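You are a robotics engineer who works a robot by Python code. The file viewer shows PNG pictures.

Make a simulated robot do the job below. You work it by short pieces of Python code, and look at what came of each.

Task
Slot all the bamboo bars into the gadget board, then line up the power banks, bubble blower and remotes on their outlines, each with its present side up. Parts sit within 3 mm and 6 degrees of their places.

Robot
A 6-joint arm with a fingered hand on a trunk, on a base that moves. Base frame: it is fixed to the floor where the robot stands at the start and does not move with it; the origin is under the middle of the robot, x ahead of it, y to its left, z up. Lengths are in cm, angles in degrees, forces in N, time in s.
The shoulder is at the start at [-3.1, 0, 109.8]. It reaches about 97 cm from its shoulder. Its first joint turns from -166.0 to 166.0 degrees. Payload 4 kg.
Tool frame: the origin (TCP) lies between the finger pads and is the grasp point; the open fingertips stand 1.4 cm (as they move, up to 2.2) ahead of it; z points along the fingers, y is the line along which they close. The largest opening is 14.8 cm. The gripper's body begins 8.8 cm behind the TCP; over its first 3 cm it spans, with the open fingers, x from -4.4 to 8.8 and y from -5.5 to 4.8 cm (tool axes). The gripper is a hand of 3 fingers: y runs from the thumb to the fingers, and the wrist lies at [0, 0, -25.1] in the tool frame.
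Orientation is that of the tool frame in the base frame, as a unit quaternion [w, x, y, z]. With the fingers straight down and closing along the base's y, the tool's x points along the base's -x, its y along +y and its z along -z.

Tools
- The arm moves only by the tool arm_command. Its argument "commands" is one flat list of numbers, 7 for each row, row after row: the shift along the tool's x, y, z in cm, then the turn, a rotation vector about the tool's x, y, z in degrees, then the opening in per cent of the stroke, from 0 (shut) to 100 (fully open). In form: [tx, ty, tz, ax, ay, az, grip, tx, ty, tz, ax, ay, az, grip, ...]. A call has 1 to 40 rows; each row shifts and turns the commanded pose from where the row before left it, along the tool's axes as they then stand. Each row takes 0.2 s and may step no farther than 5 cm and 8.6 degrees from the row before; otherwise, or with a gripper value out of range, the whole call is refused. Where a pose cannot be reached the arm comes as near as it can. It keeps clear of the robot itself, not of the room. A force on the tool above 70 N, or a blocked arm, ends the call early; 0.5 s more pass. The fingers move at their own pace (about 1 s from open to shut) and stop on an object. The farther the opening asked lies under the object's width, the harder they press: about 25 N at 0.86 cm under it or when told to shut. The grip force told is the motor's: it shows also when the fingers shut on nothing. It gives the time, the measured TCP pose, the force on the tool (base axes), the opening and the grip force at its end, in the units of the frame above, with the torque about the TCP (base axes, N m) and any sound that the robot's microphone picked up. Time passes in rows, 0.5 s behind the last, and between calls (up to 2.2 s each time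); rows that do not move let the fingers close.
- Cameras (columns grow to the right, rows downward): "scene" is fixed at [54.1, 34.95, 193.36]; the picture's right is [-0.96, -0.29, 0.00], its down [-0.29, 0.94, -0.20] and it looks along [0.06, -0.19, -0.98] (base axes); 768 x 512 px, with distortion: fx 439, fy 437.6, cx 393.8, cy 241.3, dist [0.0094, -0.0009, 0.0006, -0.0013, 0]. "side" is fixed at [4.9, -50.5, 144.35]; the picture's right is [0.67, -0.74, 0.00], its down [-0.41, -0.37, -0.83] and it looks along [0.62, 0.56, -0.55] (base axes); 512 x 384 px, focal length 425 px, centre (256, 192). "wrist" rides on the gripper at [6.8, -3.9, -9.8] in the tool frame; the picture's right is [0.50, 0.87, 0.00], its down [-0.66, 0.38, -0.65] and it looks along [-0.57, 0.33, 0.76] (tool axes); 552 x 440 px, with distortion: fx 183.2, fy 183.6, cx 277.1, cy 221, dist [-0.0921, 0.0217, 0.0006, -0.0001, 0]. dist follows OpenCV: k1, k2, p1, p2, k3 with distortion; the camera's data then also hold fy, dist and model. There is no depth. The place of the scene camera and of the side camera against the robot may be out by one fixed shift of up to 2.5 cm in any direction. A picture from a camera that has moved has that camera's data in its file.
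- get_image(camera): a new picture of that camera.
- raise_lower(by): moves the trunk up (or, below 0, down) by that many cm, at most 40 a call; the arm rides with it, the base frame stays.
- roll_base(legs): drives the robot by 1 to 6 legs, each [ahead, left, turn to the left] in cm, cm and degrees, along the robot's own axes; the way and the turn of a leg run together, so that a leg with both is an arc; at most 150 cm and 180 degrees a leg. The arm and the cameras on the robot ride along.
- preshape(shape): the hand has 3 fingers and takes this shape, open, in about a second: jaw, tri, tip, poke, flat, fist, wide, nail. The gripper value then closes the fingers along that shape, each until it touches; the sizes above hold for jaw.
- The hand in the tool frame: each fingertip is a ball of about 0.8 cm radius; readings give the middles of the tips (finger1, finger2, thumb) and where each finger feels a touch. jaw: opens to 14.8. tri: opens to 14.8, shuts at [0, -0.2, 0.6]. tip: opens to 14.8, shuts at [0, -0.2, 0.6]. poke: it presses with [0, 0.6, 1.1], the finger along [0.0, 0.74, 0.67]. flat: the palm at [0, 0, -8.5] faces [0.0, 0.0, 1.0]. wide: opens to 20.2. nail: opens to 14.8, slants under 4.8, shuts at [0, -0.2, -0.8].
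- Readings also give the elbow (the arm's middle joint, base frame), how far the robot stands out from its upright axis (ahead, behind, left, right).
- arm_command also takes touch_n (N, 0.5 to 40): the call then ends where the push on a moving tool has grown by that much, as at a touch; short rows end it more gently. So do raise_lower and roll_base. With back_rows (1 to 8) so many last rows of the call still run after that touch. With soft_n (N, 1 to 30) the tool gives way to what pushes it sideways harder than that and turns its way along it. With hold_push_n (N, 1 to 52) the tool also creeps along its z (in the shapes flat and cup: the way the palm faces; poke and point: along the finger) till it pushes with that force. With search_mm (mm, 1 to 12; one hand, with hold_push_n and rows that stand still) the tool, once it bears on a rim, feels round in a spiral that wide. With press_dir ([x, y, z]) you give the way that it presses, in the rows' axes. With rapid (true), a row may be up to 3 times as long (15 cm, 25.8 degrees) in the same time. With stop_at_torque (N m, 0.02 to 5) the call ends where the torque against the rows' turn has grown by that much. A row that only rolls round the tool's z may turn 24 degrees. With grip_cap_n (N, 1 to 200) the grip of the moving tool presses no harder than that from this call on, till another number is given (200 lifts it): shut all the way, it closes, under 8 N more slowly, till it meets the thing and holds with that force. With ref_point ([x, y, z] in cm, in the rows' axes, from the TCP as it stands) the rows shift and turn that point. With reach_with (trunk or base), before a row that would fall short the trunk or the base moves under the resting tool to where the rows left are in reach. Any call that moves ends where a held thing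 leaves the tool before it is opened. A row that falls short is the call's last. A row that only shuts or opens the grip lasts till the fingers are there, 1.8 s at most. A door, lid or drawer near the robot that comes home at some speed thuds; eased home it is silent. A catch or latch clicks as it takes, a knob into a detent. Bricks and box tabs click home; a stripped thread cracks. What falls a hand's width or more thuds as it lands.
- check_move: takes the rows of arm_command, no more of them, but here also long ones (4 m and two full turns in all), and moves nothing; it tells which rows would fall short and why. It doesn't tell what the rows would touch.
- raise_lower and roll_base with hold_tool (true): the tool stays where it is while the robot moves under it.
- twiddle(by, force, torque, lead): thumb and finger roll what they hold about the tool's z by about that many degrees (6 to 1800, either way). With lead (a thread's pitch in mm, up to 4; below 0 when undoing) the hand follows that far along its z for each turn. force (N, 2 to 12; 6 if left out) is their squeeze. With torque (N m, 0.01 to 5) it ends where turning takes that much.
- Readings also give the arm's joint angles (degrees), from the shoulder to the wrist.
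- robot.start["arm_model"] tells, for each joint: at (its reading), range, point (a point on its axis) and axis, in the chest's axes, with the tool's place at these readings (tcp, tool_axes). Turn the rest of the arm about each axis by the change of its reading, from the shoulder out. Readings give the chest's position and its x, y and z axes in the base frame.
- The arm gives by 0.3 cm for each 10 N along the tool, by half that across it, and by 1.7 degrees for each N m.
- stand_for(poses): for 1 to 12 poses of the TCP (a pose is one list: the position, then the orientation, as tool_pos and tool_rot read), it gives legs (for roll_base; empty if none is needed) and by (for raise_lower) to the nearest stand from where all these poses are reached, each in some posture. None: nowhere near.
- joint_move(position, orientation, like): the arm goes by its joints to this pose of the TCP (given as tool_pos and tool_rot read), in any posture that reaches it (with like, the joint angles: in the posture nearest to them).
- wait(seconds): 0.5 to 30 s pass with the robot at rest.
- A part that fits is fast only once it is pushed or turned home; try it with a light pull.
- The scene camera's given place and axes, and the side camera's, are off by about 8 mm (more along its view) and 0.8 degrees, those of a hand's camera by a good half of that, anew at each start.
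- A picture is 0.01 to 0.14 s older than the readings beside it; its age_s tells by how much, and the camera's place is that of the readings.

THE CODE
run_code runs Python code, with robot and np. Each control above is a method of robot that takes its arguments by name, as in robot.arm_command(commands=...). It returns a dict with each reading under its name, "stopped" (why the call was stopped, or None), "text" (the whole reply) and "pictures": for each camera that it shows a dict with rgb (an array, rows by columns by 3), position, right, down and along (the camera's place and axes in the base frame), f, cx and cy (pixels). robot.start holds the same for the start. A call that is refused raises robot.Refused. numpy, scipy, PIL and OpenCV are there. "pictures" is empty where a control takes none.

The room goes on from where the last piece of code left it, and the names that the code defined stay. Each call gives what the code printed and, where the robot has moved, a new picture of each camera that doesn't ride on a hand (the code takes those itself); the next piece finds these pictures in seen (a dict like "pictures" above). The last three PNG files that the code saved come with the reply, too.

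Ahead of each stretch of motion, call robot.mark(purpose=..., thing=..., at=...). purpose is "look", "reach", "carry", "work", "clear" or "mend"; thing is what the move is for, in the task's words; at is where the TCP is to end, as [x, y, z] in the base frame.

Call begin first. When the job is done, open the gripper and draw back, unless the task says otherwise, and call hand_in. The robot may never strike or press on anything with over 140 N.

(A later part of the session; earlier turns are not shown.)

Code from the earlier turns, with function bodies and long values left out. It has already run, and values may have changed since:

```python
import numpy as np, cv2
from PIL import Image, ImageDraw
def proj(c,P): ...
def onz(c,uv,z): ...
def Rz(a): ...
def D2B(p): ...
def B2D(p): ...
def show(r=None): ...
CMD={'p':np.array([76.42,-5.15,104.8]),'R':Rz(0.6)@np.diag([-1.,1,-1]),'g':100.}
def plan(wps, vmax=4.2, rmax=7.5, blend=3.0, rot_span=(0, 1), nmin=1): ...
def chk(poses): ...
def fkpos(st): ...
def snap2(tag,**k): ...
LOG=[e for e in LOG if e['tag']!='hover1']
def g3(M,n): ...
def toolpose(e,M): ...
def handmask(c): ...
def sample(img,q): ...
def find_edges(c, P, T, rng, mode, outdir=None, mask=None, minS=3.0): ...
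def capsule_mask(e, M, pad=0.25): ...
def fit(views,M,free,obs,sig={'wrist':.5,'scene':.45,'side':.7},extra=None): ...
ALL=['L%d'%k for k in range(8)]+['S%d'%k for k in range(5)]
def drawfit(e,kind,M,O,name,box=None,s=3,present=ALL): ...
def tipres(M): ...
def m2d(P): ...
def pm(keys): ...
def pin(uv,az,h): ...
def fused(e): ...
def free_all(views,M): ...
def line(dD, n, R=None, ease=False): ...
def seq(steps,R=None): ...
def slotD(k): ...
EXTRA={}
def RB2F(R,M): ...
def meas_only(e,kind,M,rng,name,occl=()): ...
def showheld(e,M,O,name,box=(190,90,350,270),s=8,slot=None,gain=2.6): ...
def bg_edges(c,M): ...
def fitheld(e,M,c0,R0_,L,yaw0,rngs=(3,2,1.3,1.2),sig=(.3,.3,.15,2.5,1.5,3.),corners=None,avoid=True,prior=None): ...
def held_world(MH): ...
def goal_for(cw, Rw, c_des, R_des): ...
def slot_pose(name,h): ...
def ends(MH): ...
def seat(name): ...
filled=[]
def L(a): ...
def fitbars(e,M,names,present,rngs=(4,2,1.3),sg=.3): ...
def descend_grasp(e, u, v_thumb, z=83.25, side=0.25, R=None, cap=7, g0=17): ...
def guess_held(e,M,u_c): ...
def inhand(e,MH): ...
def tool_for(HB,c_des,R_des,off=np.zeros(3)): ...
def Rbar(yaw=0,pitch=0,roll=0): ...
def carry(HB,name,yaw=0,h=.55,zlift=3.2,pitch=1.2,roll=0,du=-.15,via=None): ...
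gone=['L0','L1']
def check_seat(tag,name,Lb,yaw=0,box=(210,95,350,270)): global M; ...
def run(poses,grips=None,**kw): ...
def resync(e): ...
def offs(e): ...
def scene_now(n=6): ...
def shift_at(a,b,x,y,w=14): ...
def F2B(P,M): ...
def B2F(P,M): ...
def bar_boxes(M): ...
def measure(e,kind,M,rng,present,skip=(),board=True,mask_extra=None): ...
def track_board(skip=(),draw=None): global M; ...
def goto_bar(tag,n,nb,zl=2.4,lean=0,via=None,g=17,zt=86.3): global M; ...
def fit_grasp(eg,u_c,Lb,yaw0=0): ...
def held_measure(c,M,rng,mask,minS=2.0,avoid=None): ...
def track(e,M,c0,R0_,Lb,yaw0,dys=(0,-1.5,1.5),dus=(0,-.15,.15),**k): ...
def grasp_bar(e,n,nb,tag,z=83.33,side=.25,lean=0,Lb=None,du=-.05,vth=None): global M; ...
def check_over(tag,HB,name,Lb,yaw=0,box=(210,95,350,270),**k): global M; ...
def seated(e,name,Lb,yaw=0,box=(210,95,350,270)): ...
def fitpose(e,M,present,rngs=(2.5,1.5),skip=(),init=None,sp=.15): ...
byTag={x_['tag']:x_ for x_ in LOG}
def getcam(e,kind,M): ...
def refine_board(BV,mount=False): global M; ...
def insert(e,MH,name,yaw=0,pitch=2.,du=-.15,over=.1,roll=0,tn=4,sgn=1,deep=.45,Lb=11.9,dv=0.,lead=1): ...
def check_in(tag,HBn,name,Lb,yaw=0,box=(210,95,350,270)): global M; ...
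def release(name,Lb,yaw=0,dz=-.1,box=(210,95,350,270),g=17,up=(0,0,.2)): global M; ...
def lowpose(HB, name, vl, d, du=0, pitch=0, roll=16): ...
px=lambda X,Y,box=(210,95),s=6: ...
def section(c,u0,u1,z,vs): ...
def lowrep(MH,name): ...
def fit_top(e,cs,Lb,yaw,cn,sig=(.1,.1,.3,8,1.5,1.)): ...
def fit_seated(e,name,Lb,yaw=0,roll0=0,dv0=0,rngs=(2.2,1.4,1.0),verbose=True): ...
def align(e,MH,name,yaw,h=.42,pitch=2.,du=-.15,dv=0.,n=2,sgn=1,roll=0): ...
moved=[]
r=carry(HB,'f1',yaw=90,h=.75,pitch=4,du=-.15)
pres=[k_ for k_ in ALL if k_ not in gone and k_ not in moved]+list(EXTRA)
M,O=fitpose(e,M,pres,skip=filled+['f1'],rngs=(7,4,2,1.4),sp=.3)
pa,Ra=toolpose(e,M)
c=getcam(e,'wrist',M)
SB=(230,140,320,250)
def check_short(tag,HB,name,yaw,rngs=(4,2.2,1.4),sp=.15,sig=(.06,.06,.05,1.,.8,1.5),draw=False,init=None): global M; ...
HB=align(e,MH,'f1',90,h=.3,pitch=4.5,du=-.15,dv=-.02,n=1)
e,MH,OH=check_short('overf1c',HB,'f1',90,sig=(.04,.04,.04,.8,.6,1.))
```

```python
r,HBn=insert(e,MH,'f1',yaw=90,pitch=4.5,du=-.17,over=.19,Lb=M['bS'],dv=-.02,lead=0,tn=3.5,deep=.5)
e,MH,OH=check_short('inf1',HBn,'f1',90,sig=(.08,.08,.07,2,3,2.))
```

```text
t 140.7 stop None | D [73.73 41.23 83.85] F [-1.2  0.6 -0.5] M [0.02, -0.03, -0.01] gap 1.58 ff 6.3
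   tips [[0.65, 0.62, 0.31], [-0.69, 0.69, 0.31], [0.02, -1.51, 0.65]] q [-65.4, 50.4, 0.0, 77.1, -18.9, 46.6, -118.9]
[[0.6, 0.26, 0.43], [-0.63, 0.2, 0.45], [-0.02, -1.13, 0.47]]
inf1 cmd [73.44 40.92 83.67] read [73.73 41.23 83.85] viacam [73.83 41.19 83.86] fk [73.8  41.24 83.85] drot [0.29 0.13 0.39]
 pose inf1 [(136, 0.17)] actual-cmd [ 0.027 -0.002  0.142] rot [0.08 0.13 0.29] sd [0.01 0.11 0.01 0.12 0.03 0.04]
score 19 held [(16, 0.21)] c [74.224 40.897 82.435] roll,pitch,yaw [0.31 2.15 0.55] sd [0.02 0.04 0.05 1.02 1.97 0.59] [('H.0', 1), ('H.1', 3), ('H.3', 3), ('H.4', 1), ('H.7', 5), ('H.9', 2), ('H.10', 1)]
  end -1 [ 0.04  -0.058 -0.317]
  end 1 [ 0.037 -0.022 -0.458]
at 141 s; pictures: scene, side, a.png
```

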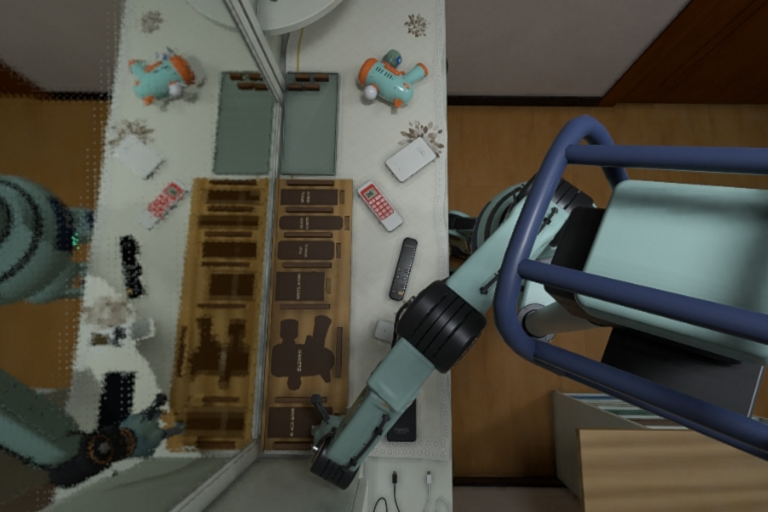

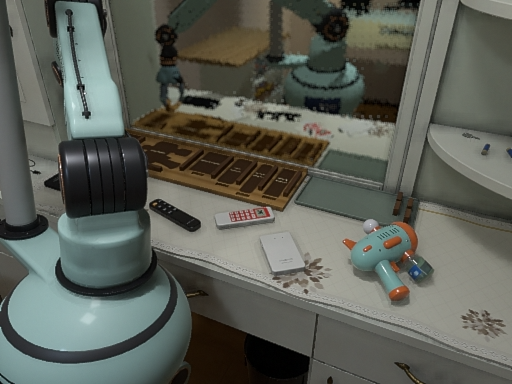

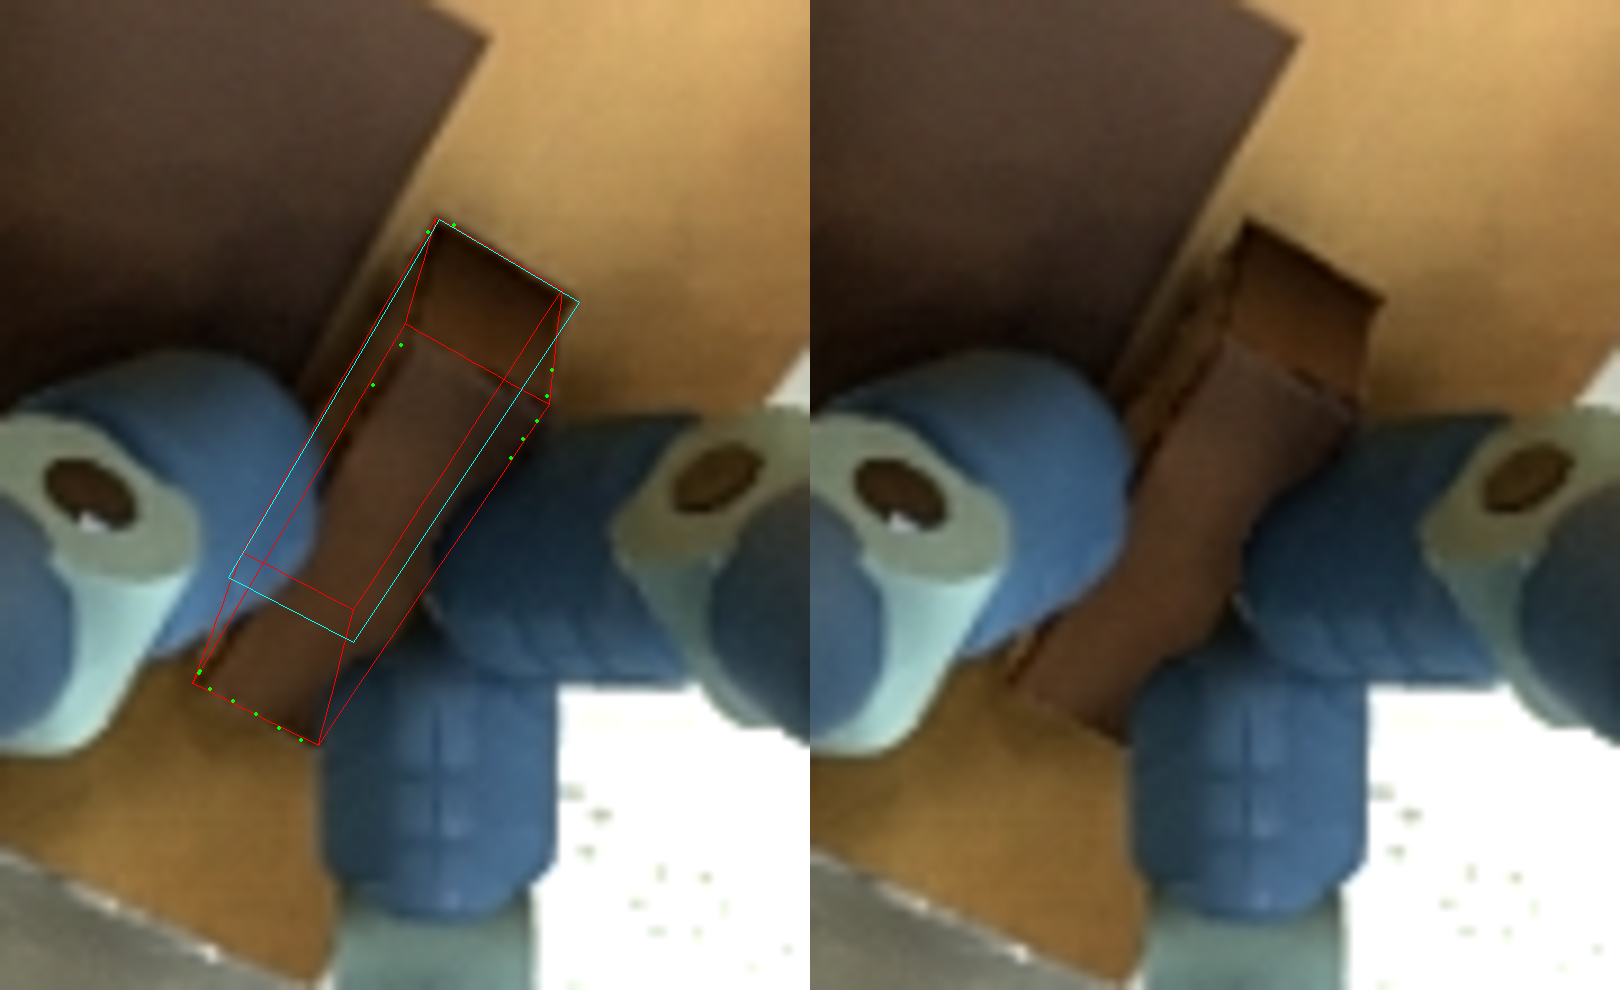

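```python
e,ok=release('f1',M['bS'],yaw=90,dz=-.2,box=SB)
M2,O2=fit_seated(e,'f1',M['bS'],yaw=90)
```

```text
t 142.0 stop None | D [73.81 41.22 83.93] F [-0.  -0.1 -0.3] M [0.02, -0.02, 0.01] gap 2.43 ff 0.0
   tips [[1.84, 1.01, 0.56], [-1.73, 1.07, 0.55], [0.04, -2.03, 0.56]] q [-65.4, 50.5, 0.0, 77.1, -18.9, 46.5, -118.8]
relf161 cmd [73.44 40.92 83.67] read [73.81 41.22 83.93] viacam [73.75 41.16 83.74] fk [73.78 41.27 83.73] drot [0.29 0.13 0.39]
 pose relf161 [(137, 0.18)] actual-cmd [ 0.092  0.018 -0.095] rot [ 0.48 -0.19  0.17] sd [0.01 0.12 0.01 0.13 0.03 0.04]
  seated top edges {'H.1': (10, 0.13), 'H.3': (15, 1.43), 'H.7': (4, 0.31)}
f1 [(29, 0.21)] off [ 0.019  0.039 -0.099] rpy [-0.47  0.03 -0.03] sd [0.04 1.81 0.07 0.98 0.09 0.43] [('H.1', 10), ('H.3', 9), ('H.7', 5), ('H.9', 2), ('H.10', 3)]
at 142 s; pictures: scene, side, a.png
```

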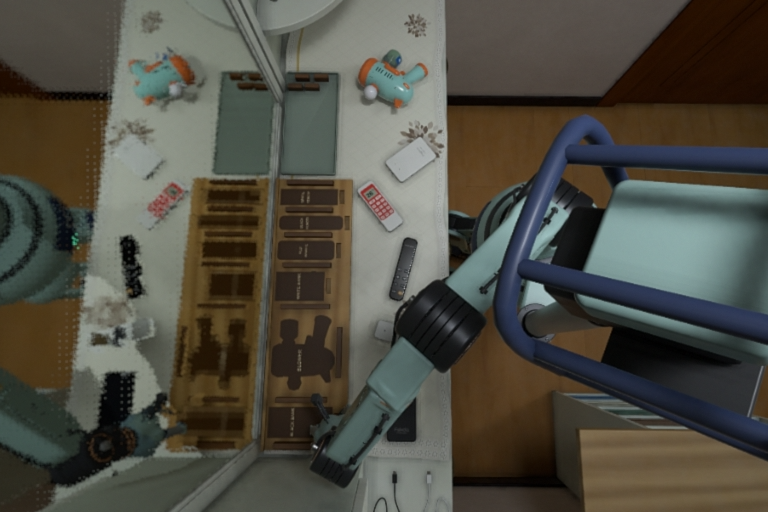

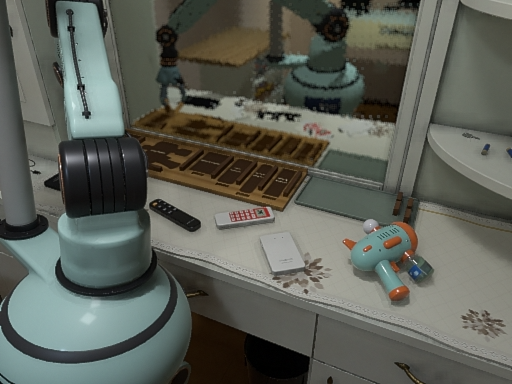

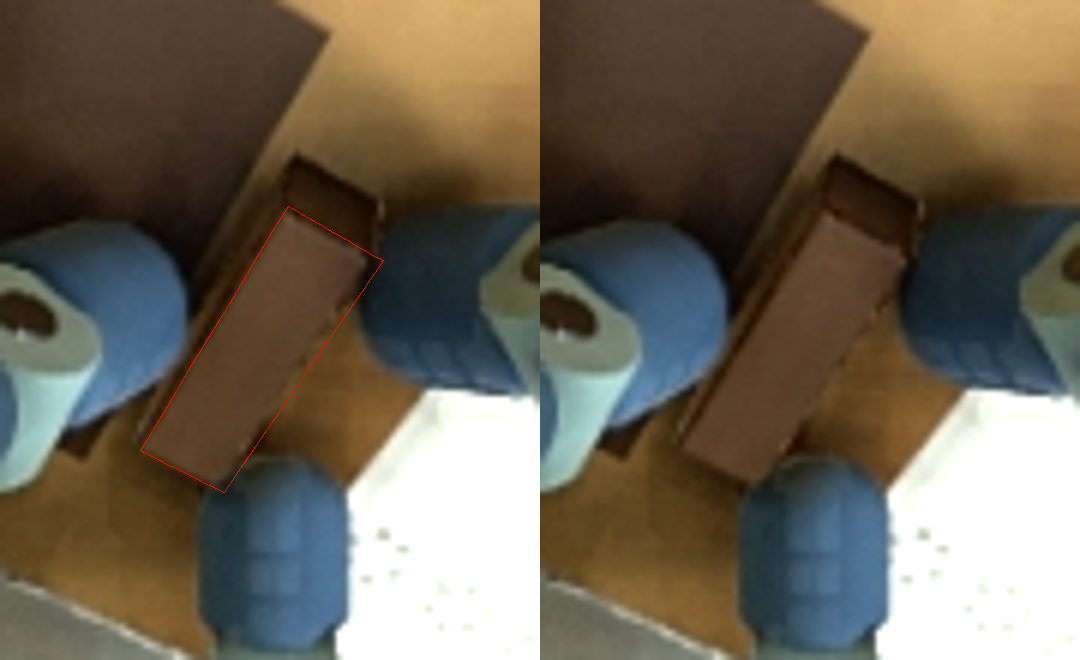

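```python
seat('f1');resync(e)
e=goto_bar('hov10','S1',[],zl=2.0)
B=bar_boxes(M)
for n in ['S1','S2','S3','S4']: print(n,np.round(m2d(B[n][0]),2))
print(np.round(B2D(toolpose(e,M)[0]),2))
for x in LOG:
    if x['tag']+'_px' in M and 'cmd' in x and x['tag'][:3] in('ove','hov','ov7'):
        print(x['tag'],np.round(B2D(toolpose(x,M)[0]),1),'true-cmd',np.round(B2D(g3(M,x['tag']+'_p')),2),'true-fk',np.round(B2D(toolpose(x,M)[0]-fkpos(x['state'])[0]),2))
```

```text
26 every row is in reach
t 147.3 stop None | D [ 84.16 -45.14  85.13] F [ 0.8 -0.5  0.4] M [0.01, -0.02, 0.03] gap 2.34 ff 0.1
   tips [[1.77, 1.09, 0.71], [-1.7, 1.02, 0.57], [0.04, -2.03, 0.56]] q [21.1, 54.1, 0.0, 56.8, 3.0, 60.9, -128.9]
 board [(321, 0.1)] Fx 0.098 Fy -0.096 dyaw 0.312 [0.016 0.015 0.045]
hov10 cmd [ 83.93 -45.35  84.9 ] read [ 84.16 -45.14  85.13] viacam [ 84.15 -44.98  85.13] fk [ 84.16 -45.02  85.16] drot [-0.5   0.27  0.31]
 pose hov10 [(212, 0.17)] actual-cmd [0.246 0.246 0.248] rot [-0.43  0.43  0.24] sd [0.01 0.08 0.01 0.1  0.04 0.03]
 bars [(39, 0.26)] {'Su1': (83.7, 0.02), 'Sv1': (-45.83, 0.02), 'Sdy1': (-1.1, 0.78)}
S1 [ 83.94 -45.82  81.93]
S2 [ 88.53 -45.75  81.93]
S3 [ 81.5  -48.66  81.93]
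S4 [ 86.7  -48.65  81.93]
[ 84.18 -45.11  85.15]
hover1b [ 83.2 -22.3  88.5] true-cmd [-0.06 -0.01  0.03] true-fk [-0.02 -0.1   0.02]
hover1c [ 84.  -23.3  84.9] true-cmd [ 0.04  0.04 -0.04] true-fk [-0.   -0.22 -0.01]
hover1d [ 84.1 -23.2  84.9] true-cmd [ 0.07  0.11 -0.03] true-fk [ 0.06 -0.05  0.  ]
over6 [ 82.6 -18.6  85.1] true-cmd [-0.03  0.11  0.09] true-fk [ 0.04 -0.1   0.03]
over6b [ 83.  -18.8  84.2] true-cmd [0.08 0.08 0.02] true-fk [-0.07 -0.12 -0.05]
over6c [ 83.  -18.8  84.2] true-cmd [0.06 0.09 0.03] true-fk [ 0.   -0.14 -0.  ]
hov2 [ 83.9 -25.5  85.1] true-cmd [-0.05  0.04  0.12] true-fk [-0.03 -0.08 -0.01]
over5 [ 82.4 -10.4  84.3] true-cmd [-0.1   0.08  0.11] true-fk [-0.04 -0.23  0.  ]
hov3 [ 84.2 -28.1  84.7] true-cmd [ 0.21  0.2  -0.17] true-fk [-0.12 -0.11  0.06]
over4 [82.4 -3.7 84.4] true-cmd [-0.03  0.07  0.  ] true-fk [-0.36 -0.09  0.01]
over4b [82.7 -3.7 84.4] true-cmd [ 0.18  0.03 -0.  ] true-fk [-0.15 -0.13  0.  ]
hov4 [ 84.  -31.1  85.1] true-cmd [-0.02  0.19  0.16] true-fk [-0.   -0.13  0.06]
over3 [82.6  3.8 84.9] true-cmd [-0.18  0.02 -0.01] true-fk [-0.1  -0.15 -0.  ]
hov5 [ 84.3 -34.   85.2] true-cmd [0.21 0.09 0.28] true-fk [-0.   -0.03  0.05]
over2 [82.5 14.3 84.8] true-cmd [-0.06 -0.06  0.28] true-fk [-0.2  -0.16 -0.05]
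hov6 [ 84.1 -36.8  84.8] true-cmd [ 0.05  0.12 -0.11] true-fk [ 0.04 -0.09  0.09]
over1 [82.1 36.2 84.7] true-cmd [-0.39 -0.07  0.19] true-fk [-0.35 -0.25 -0.06]
hov7 [ 84.2 -39.8  84.6] true-cmd [ 0.15 -0.07 -0.34] true-fk [ 0.1  -0.16 -0.01]
ov7 [82.2 45.  84.8] true-cmd [-0.3  -0.05 -0.06] true-fk [-0.4  -0.27  0.07]
ov7b [82.2 45.9 84.7] true-cmd [-0.04 -0.02  0.22] true-fk [-0.36 -0.27  0.01]
hov8 [ 84.4 -42.3  85.1] true-cmd [0.32 0.11 0.17] true-fk [ 0.01 -0.12 -0.02]
overf0 [74.1 24.4 84.2] true-cmd [-0.48 -0.17 -0.3 ] true-fk [-0.12 -0.21 -0.07]
overf0b [74.5 24.7 84.4] true-cmd [-0.04  0.04  0.12] true-fk [-0.23 -0.17 -0.04]
hov9 [ 79.7 -45.1  84.6] true-cmd [ 0.03  0.18 -0.28] true-fk [ 0.03 -0.11 -0.01]
overf1 [72.9 40.5 84.6] true-cmd [-0.62 -0.18 -0.3 ] true-fk [-0.22 -0.24 -0.07]
overf1b [73.6 40.8 84.7] true-cmd [0.1  0.05 0.14] true-fk [-0.26 -0.31 -0.15]
overf1c [73.4 40.6 84.5] true-cmd [-0.04 -0.07 -0.02] true-fk [-0.24 -0.19 -0.07]
hov10 [ 84.2 -45.1  85.1] true-cmd [0.25 0.25 0.25] true-fk [ 0.02 -0.08 -0.01]
at 147 s; pictures: scene, side, c.png
```

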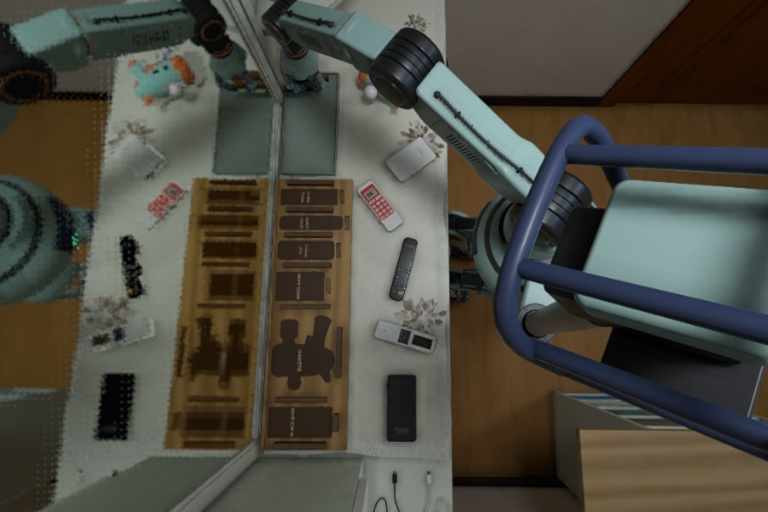

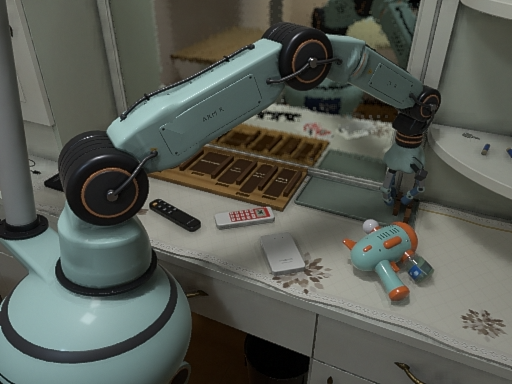

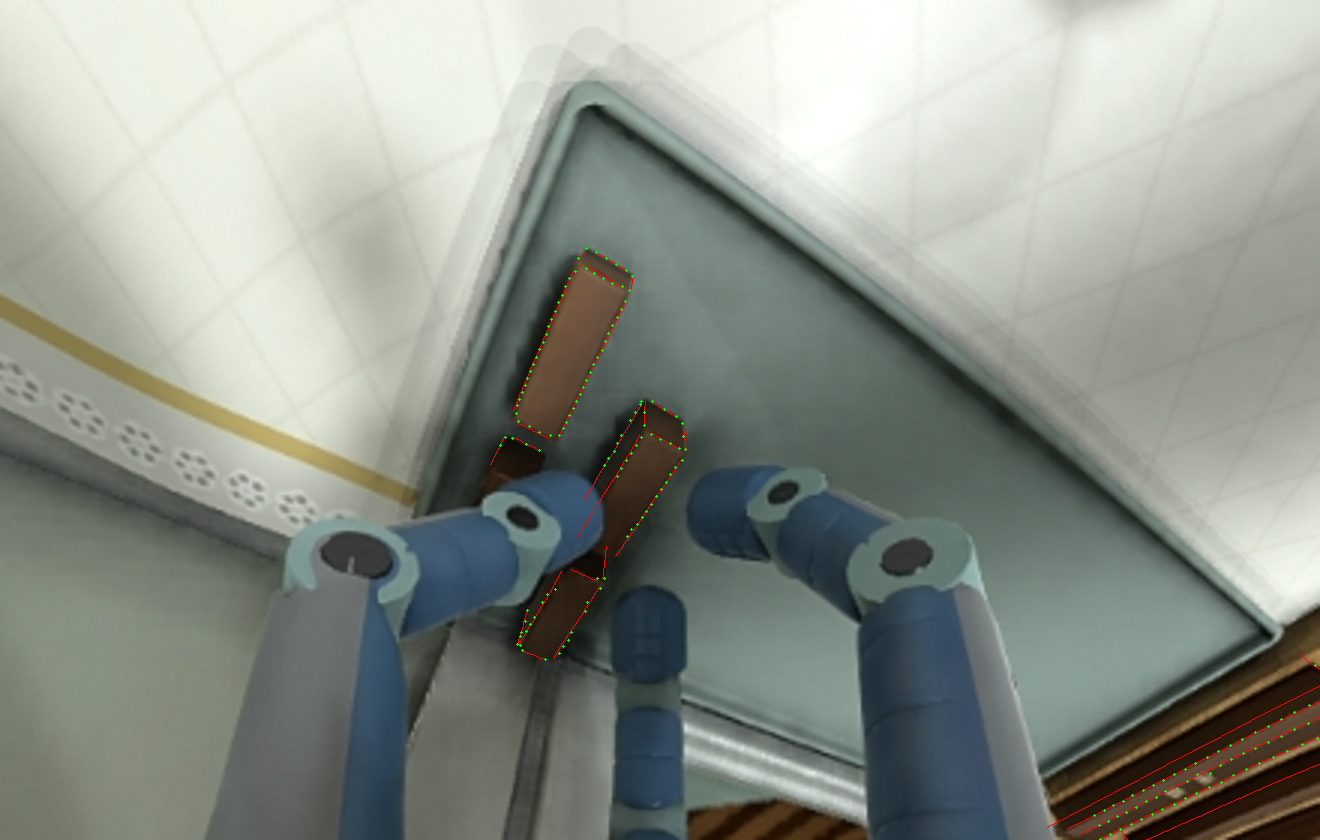

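```python
HB=grasp_bar(e,'S1','S3','g10',z=83.28,side=.2,Lb=M['bS'],du=-.05)
```

```text
t 148.9 stop None | D [ 84.21 -44.94  83.46] F [ 0.3 -0.3 -0.1] M [0.01, 0.0, 0.01] gap 2.34 ff 0.0
   tips [[1.77, 1.09, 0.71], [-1.7, 1.02, 0.57], [0.04, -2.03, 0.56]] q [21.1, 55.4, 0.0, 57.3, 3.8, 59.1, -128.0]
t 150.2 stop None | D [ 84.2  -44.94  83.44] F [-0.1  0.   0.5] M [-0.02, -0.02, 0.0] gap 1.15 ff 6.7
   tips [[0.75, 0.67, 0.35], [-0.6, 0.66, 0.37], [0.06, -1.6, 0.61]] q [21.2, 55.4, 0.0, 57.3, 3.8, 59.1, -128.0]
[[0.54, 0.4, 0.51], [-0.5, 0.24, 0.6], [0.0, -0.98, 0.67]]
g10 cmd [ 83.89 -44.97  83.28] read [ 84.2  -44.94  83.44] viacam [ 84.01 -44.74  83.42] fk [ 84.1  -44.9   83.37] drot [ 0.11  0.02 -0.1 ]
 pose g10 [(127, 0.15)] actual-cmd [ 0.316 -0.008  0.118] rot [ 0.07 -0.03 -0.08] sd [0.04 0.09 0.02 0.12 0.04 0.09]
score 41 held [(25, 0.11)] c [ 83.258 -45.33   82.013] roll,pitch,yaw [ 4.14  0.62 -0.93] sd [0.02 0.03 0.03 0.69 0.49 1.28] [('H.0', 7), ('H.1', 3), ('H.4', 6), ('H.7', 4), ('H.9', 5)]
in hand [ 0.28 -0.44  1.38]
at 150 s; pictures: scene, side, b.png
```

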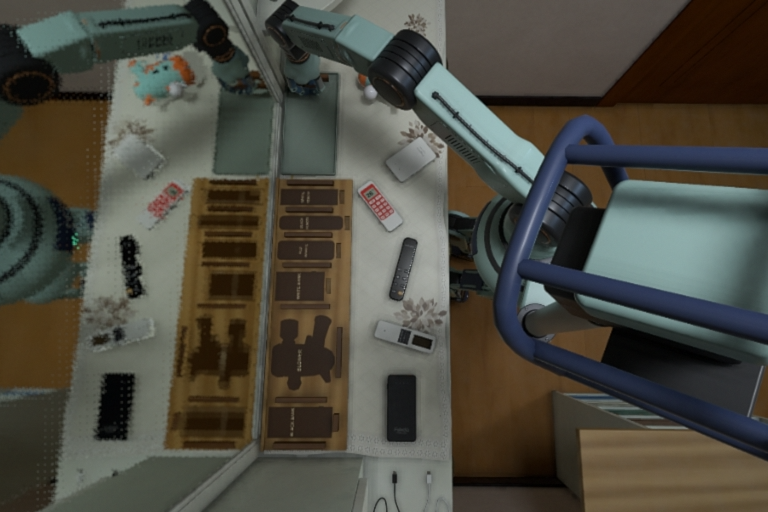

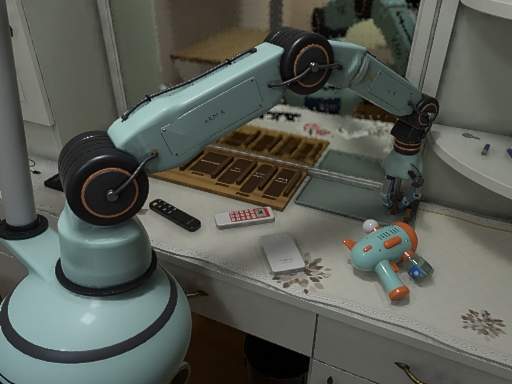

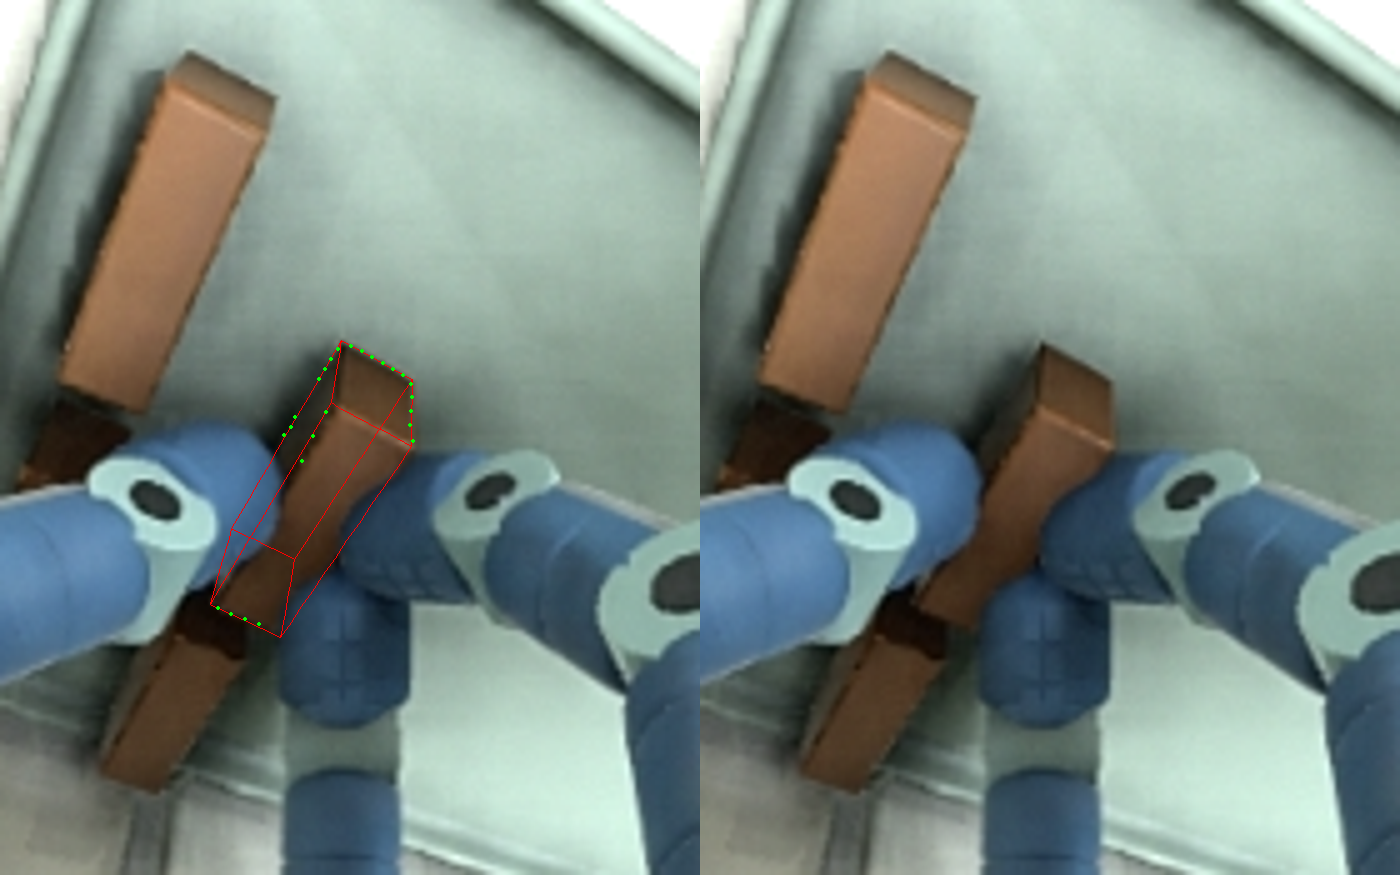

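```python
def carry(HB,name,yaw=0,h=.55,zlift=3.2,pitch=1.2,roll=0,du=-.15,via=None,pre=(.25,.1,.05),up=(0,0)):
    Rd=Rbar(yaw,pitch,roll);cd=slot_pose(name,h)+Rbar(yaw)@np.array([du,0,0]);g=tool_for(HB,cd,Rd,-D2B(pre))
    up=(CMD['p']+D2B([up[0],up[1],zlift]),CMD['R']);top=(np.r_[g[0][:2],max(up[0][2],g[0][2]+2)],g[1])
    ps=plan([up]+(via or [])+[top,g],blend=2.0);ps+=[ps[-1]]*2;print(len(ps),chk(ps))
    robot.mark(purpose='carry',thing='bamboo bar',at=L(g[0]-[0,0,h+.6]))
    return run(ps,0)
r=carry(HB,'f2',yaw=-90,h=.65,pitch=4.5,du=-.15,pre=(.3,.1,.05));show();print(r.get('touch'))
e,MH,OH=check_short('overf2',HB,'f2',-90,rngs=(7,4,2,1.4),sp=.3,sig=(.1,.1,.07,1.5,1.,2.),draw=True)
```

```text
18 every row is in reach
t 153.9 stop None | D [77.87  8.5  85.03] F [-1.6 -0.  -0.7] M [-0.01, 0.01, 0.01] gap 1.14 ff 6.7
   tips [[0.79, 0.67, 0.51], [-0.72, 0.71, 0.4], [0.06, -1.6, 0.61]] q [-29.7, 32.5, 0.0, 104.4, 0.4, 38.7, 12.9]
[[0.47, 0.38, 0.49], [-0.38, 0.33, 0.48], [0.06, -0.98, 0.6]]
overf2 cmd [78.16  8.45 84.85] read [77.87  8.5  85.03] viacam [77.81  8.6  85.12] fk [77.89  8.59 84.99] drot [-0.12 -0.    0.13]
 pose overf2 [(198, 0.15)] actual-cmd [-0.353 -0.04   0.155] rot [-0.04  0.25  0.16] sd [0.01 0.07 0.01 0.12 0.02 0.08]
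score 31 held [(21, 0.14)] c [77.149  8.905 83.701] roll,pitch,yaw [-1.64  4.5  -0.46] sd [0.02 0.03 0.05 0.64 0.91 0.57] [('H.0', 6), ('H.1', 5), ('H.4', 1), ('H.7', 4), ('H.9', 3), ('H.10', 2)]
  end -1 [-0.277 -0.042  1.028]
  end 1 [-0.289 -0.076  0.733]
at 154 s; pictures: scene, side, c.png, a.png
```

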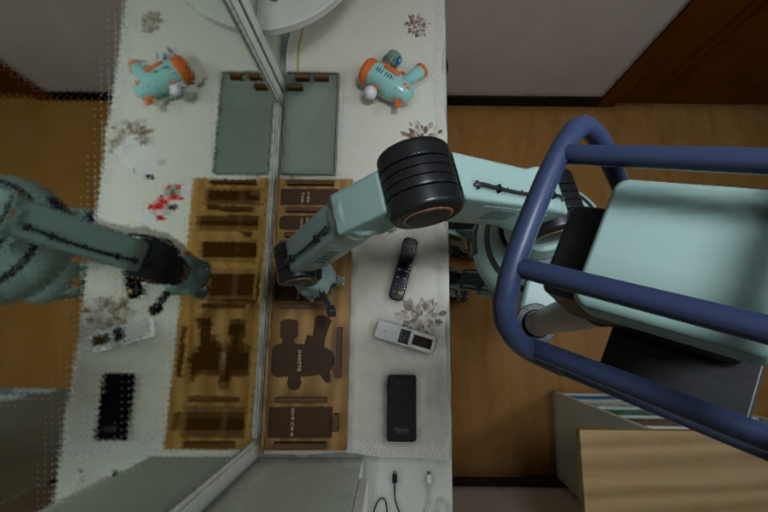

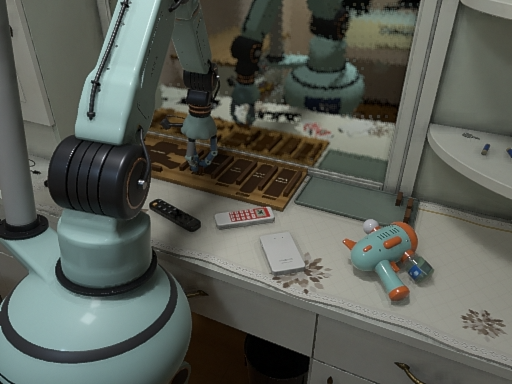

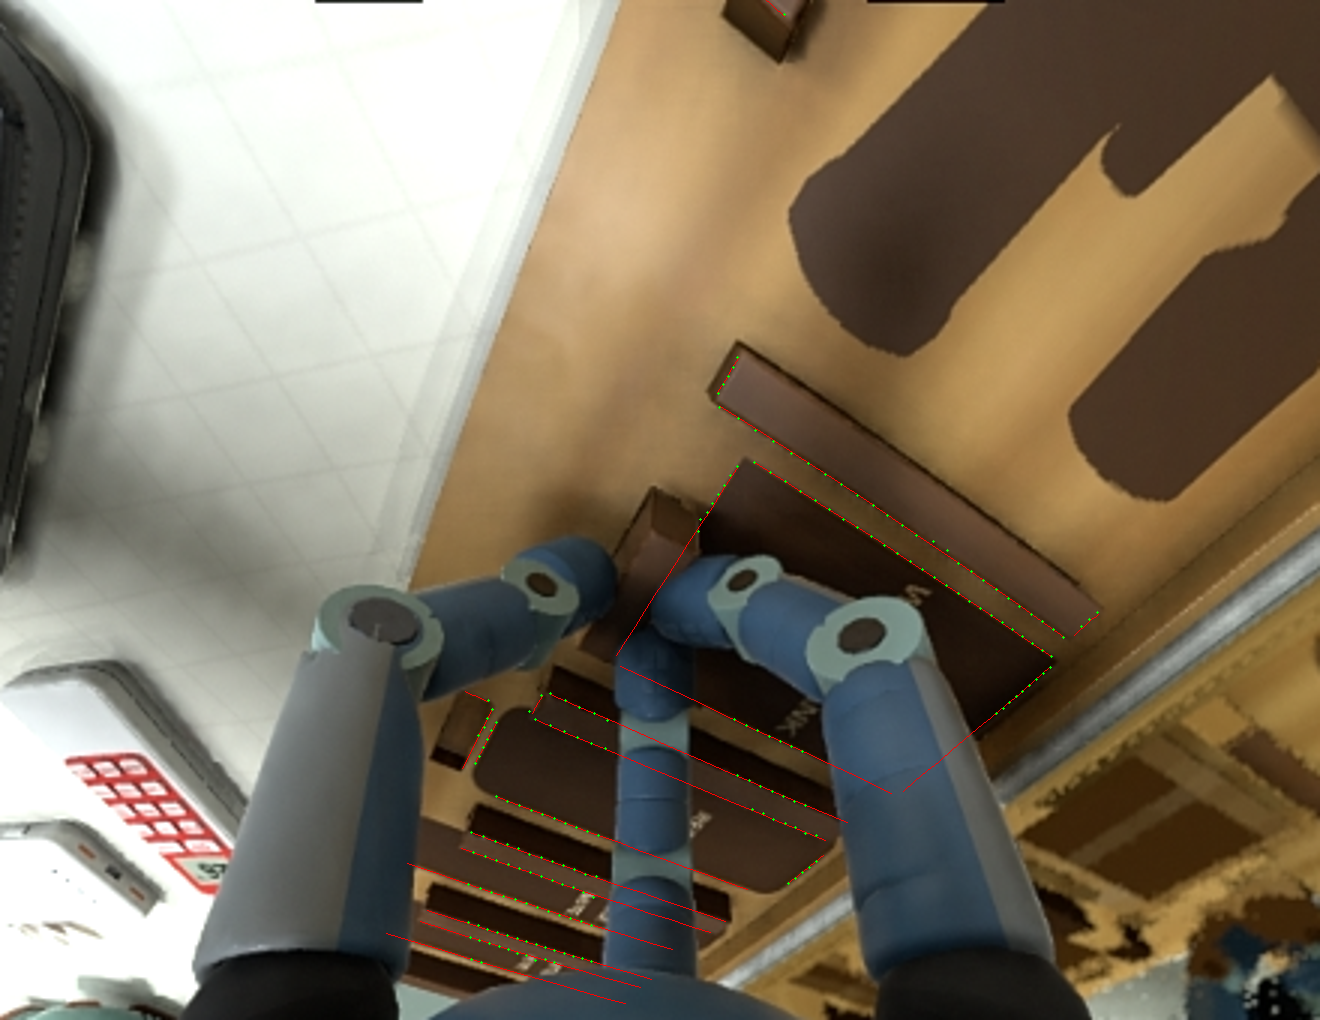

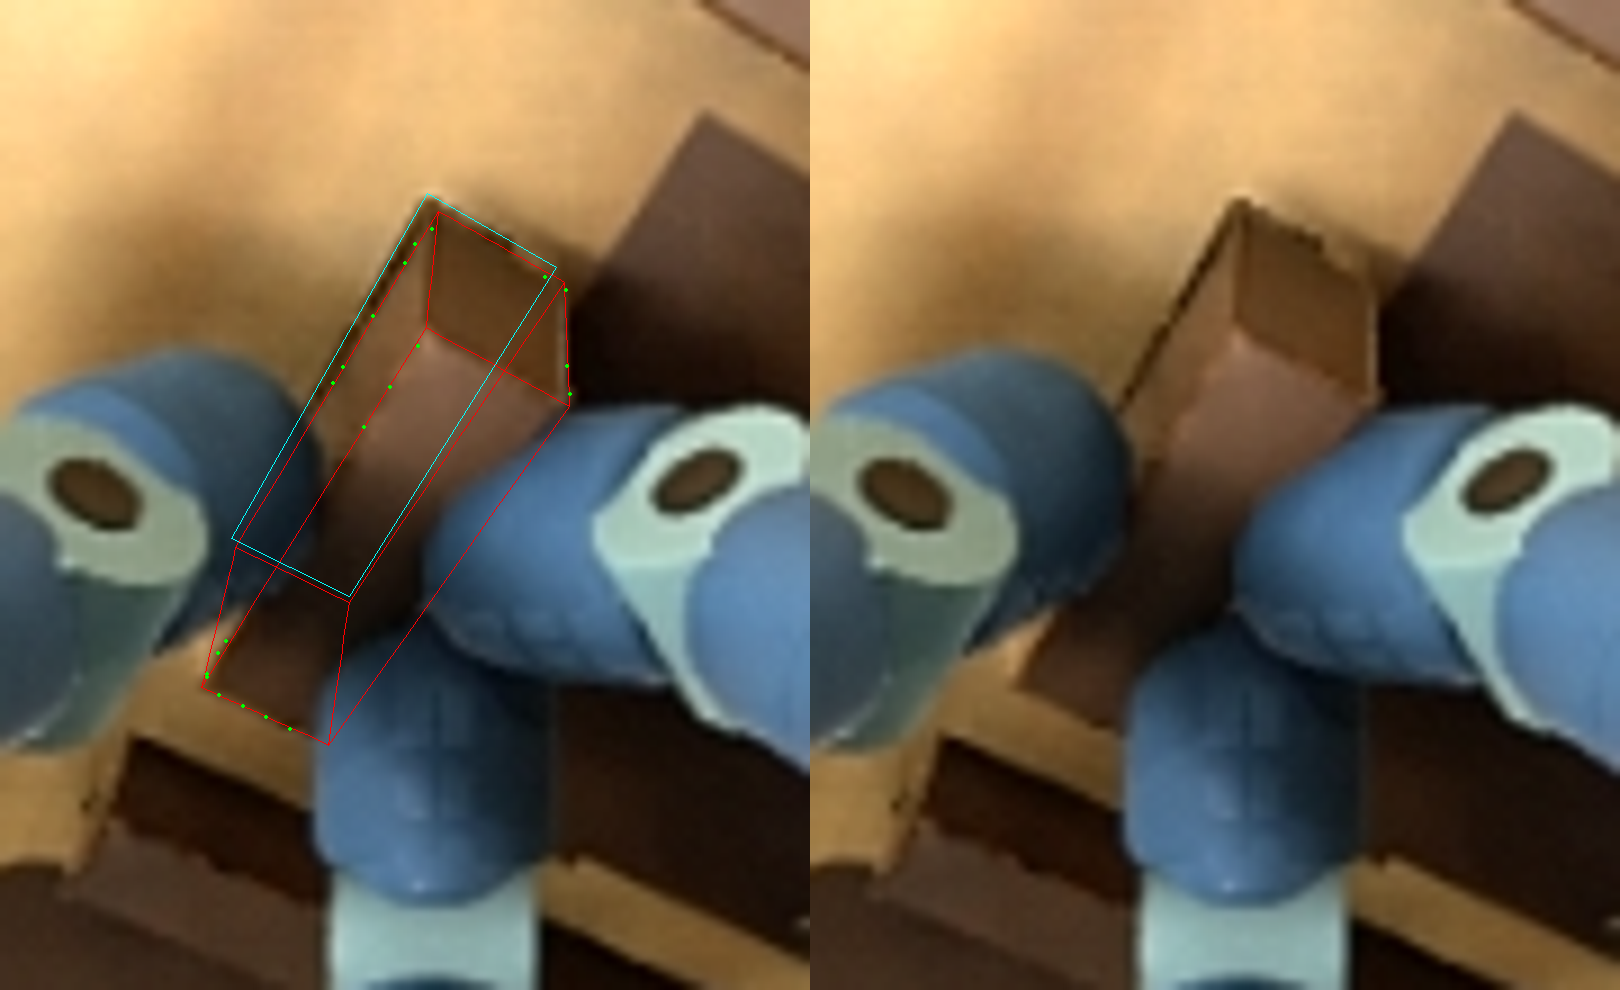

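```python
HB=align(e,MH,'f2',-90,h=.3,pitch=4.5,du=-.12,dv=0,n=2)
e,MH,OH=check_short('overf2b',HB,'f2',-90,sig=(.04,.04,.04,.8,.6,1.))
```

```text
t 154.8 stop None | D [78.18  8.43 84.61] F [ 0.  -0.3  0.2] M [-0.02, 0.0, -0.01] gap 1.13 ff 6.3
   tips [[0.79, 0.67, 0.51], [-0.72, 0.71, 0.4], [0.06, -1.6, 0.61]] q [-29.7, 32.4, 0.0, 105.6, -0.2, 35.7, 13.3]
overf2b cmd [77.81  8.33 84.44] read [78.18  8.43 84.61] viacam [78.08  8.64 84.48] fk [78.2   8.53 84.55] drot [ 0.22 -0.18 -0.42]
 pose overf2b [(186, 0.13)] actual-cmd [0.224 0.013 0.105] rot [ 0.07 -0.16 -0.39] sd [0.02 0.08 0.01 0.13 0.03 0.09]
score 35 held [(26, 0.26)] c [77.391  8.839 83.23 ] roll,pitch,yaw [-0.06  4.41 -0.47] sd [0.01 0.02 0.03 0.57 0.58 0.51] [('H.0', 10), ('H.1', 5), ('H.4', 2), ('H.7', 4), ('H.9', 4), ('H.10', 1)]
  end -1 [-0.209  0.227  0.554]
  end 1 [-0.221  0.196  0.265]
at 155 s; pictures: scene, side, a.png
```

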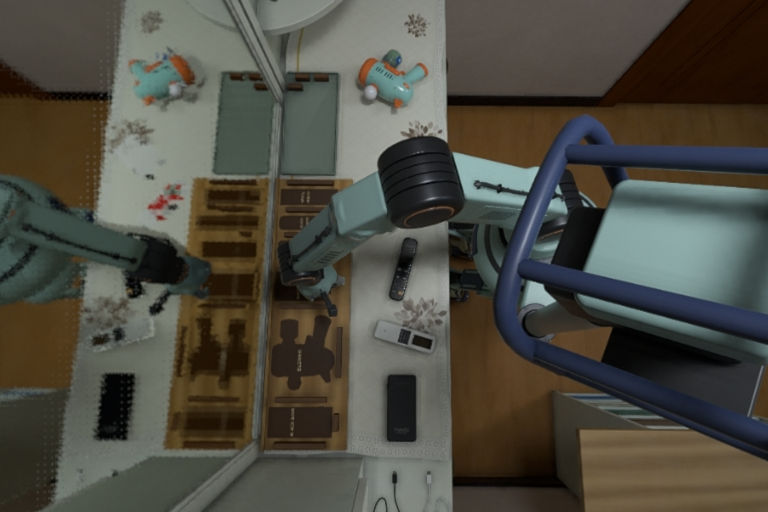

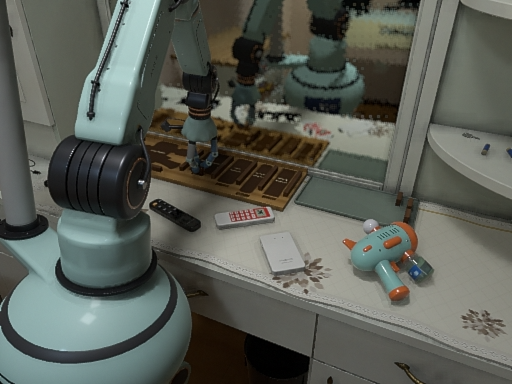

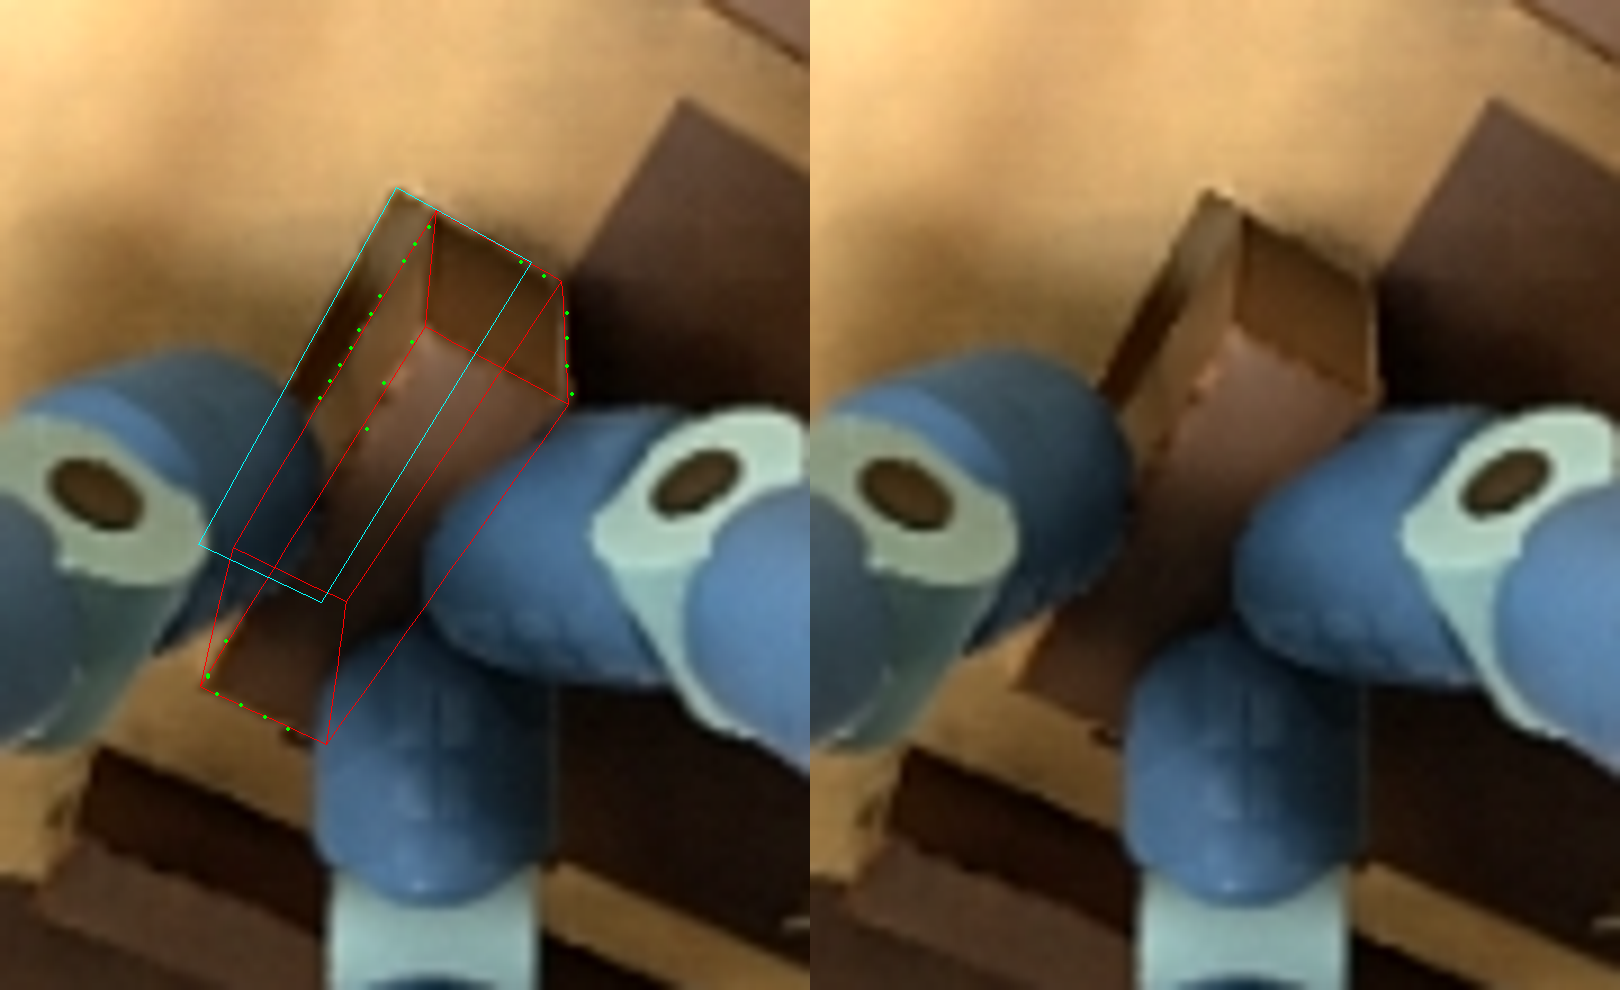

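```python
HB=align(e,MH,'f2',-90,h=.25,pitch=4.4,du=-.12,dv=0,n=1)
e,MH,OH=check_short('overf2c',HB,'f2',-90,sig=(.04,.04,.04,.8,.6,1.))
```

```text
t 155.5 stop None | D [78.07  8.42 84.46] F [ 0.1  0.1 -0.4] M [0.01, -0.01, 0.0] gap 1.13 ff 7.0
   tips [[0.79, 0.67, 0.51], [-0.72, 0.71, 0.4], [0.06, -1.6, 0.61]] q [-29.7, 32.5, 0.0, 106.0, -0.3, 35.3, 12.9]
overf2c cmd [77.82  8.33 84.39] read [78.07  8.42 84.46] viacam [77.73  8.47 84.38] fk [77.97  8.47 84.31] drot [ 0.1   0.02 -0.09]
 pose overf2c [(179, 0.14)] actual-cmd [0.068 0.049 0.004] rot [0.02 0.1  0.02] sd [0.01 0.07 0.01 0.13 0.03 0.08]
score 30 held [(23, 0.2)] c [77.228  8.905 83.099] roll,pitch,yaw [-0.26  4.25 -0.34] sd [0.01 0.02 0.03 0.53 0.58 0.54] [('H.0', 9), ('H.1', 5), ('H.4', 1), ('H.7', 4), ('H.9', 3), ('H.10', 1)]
  end -1 [-0.273  0.056  0.417]
  end 1 [-0.283  0.033  0.139]
at 155 s; pictures: scene, side, a.png
```

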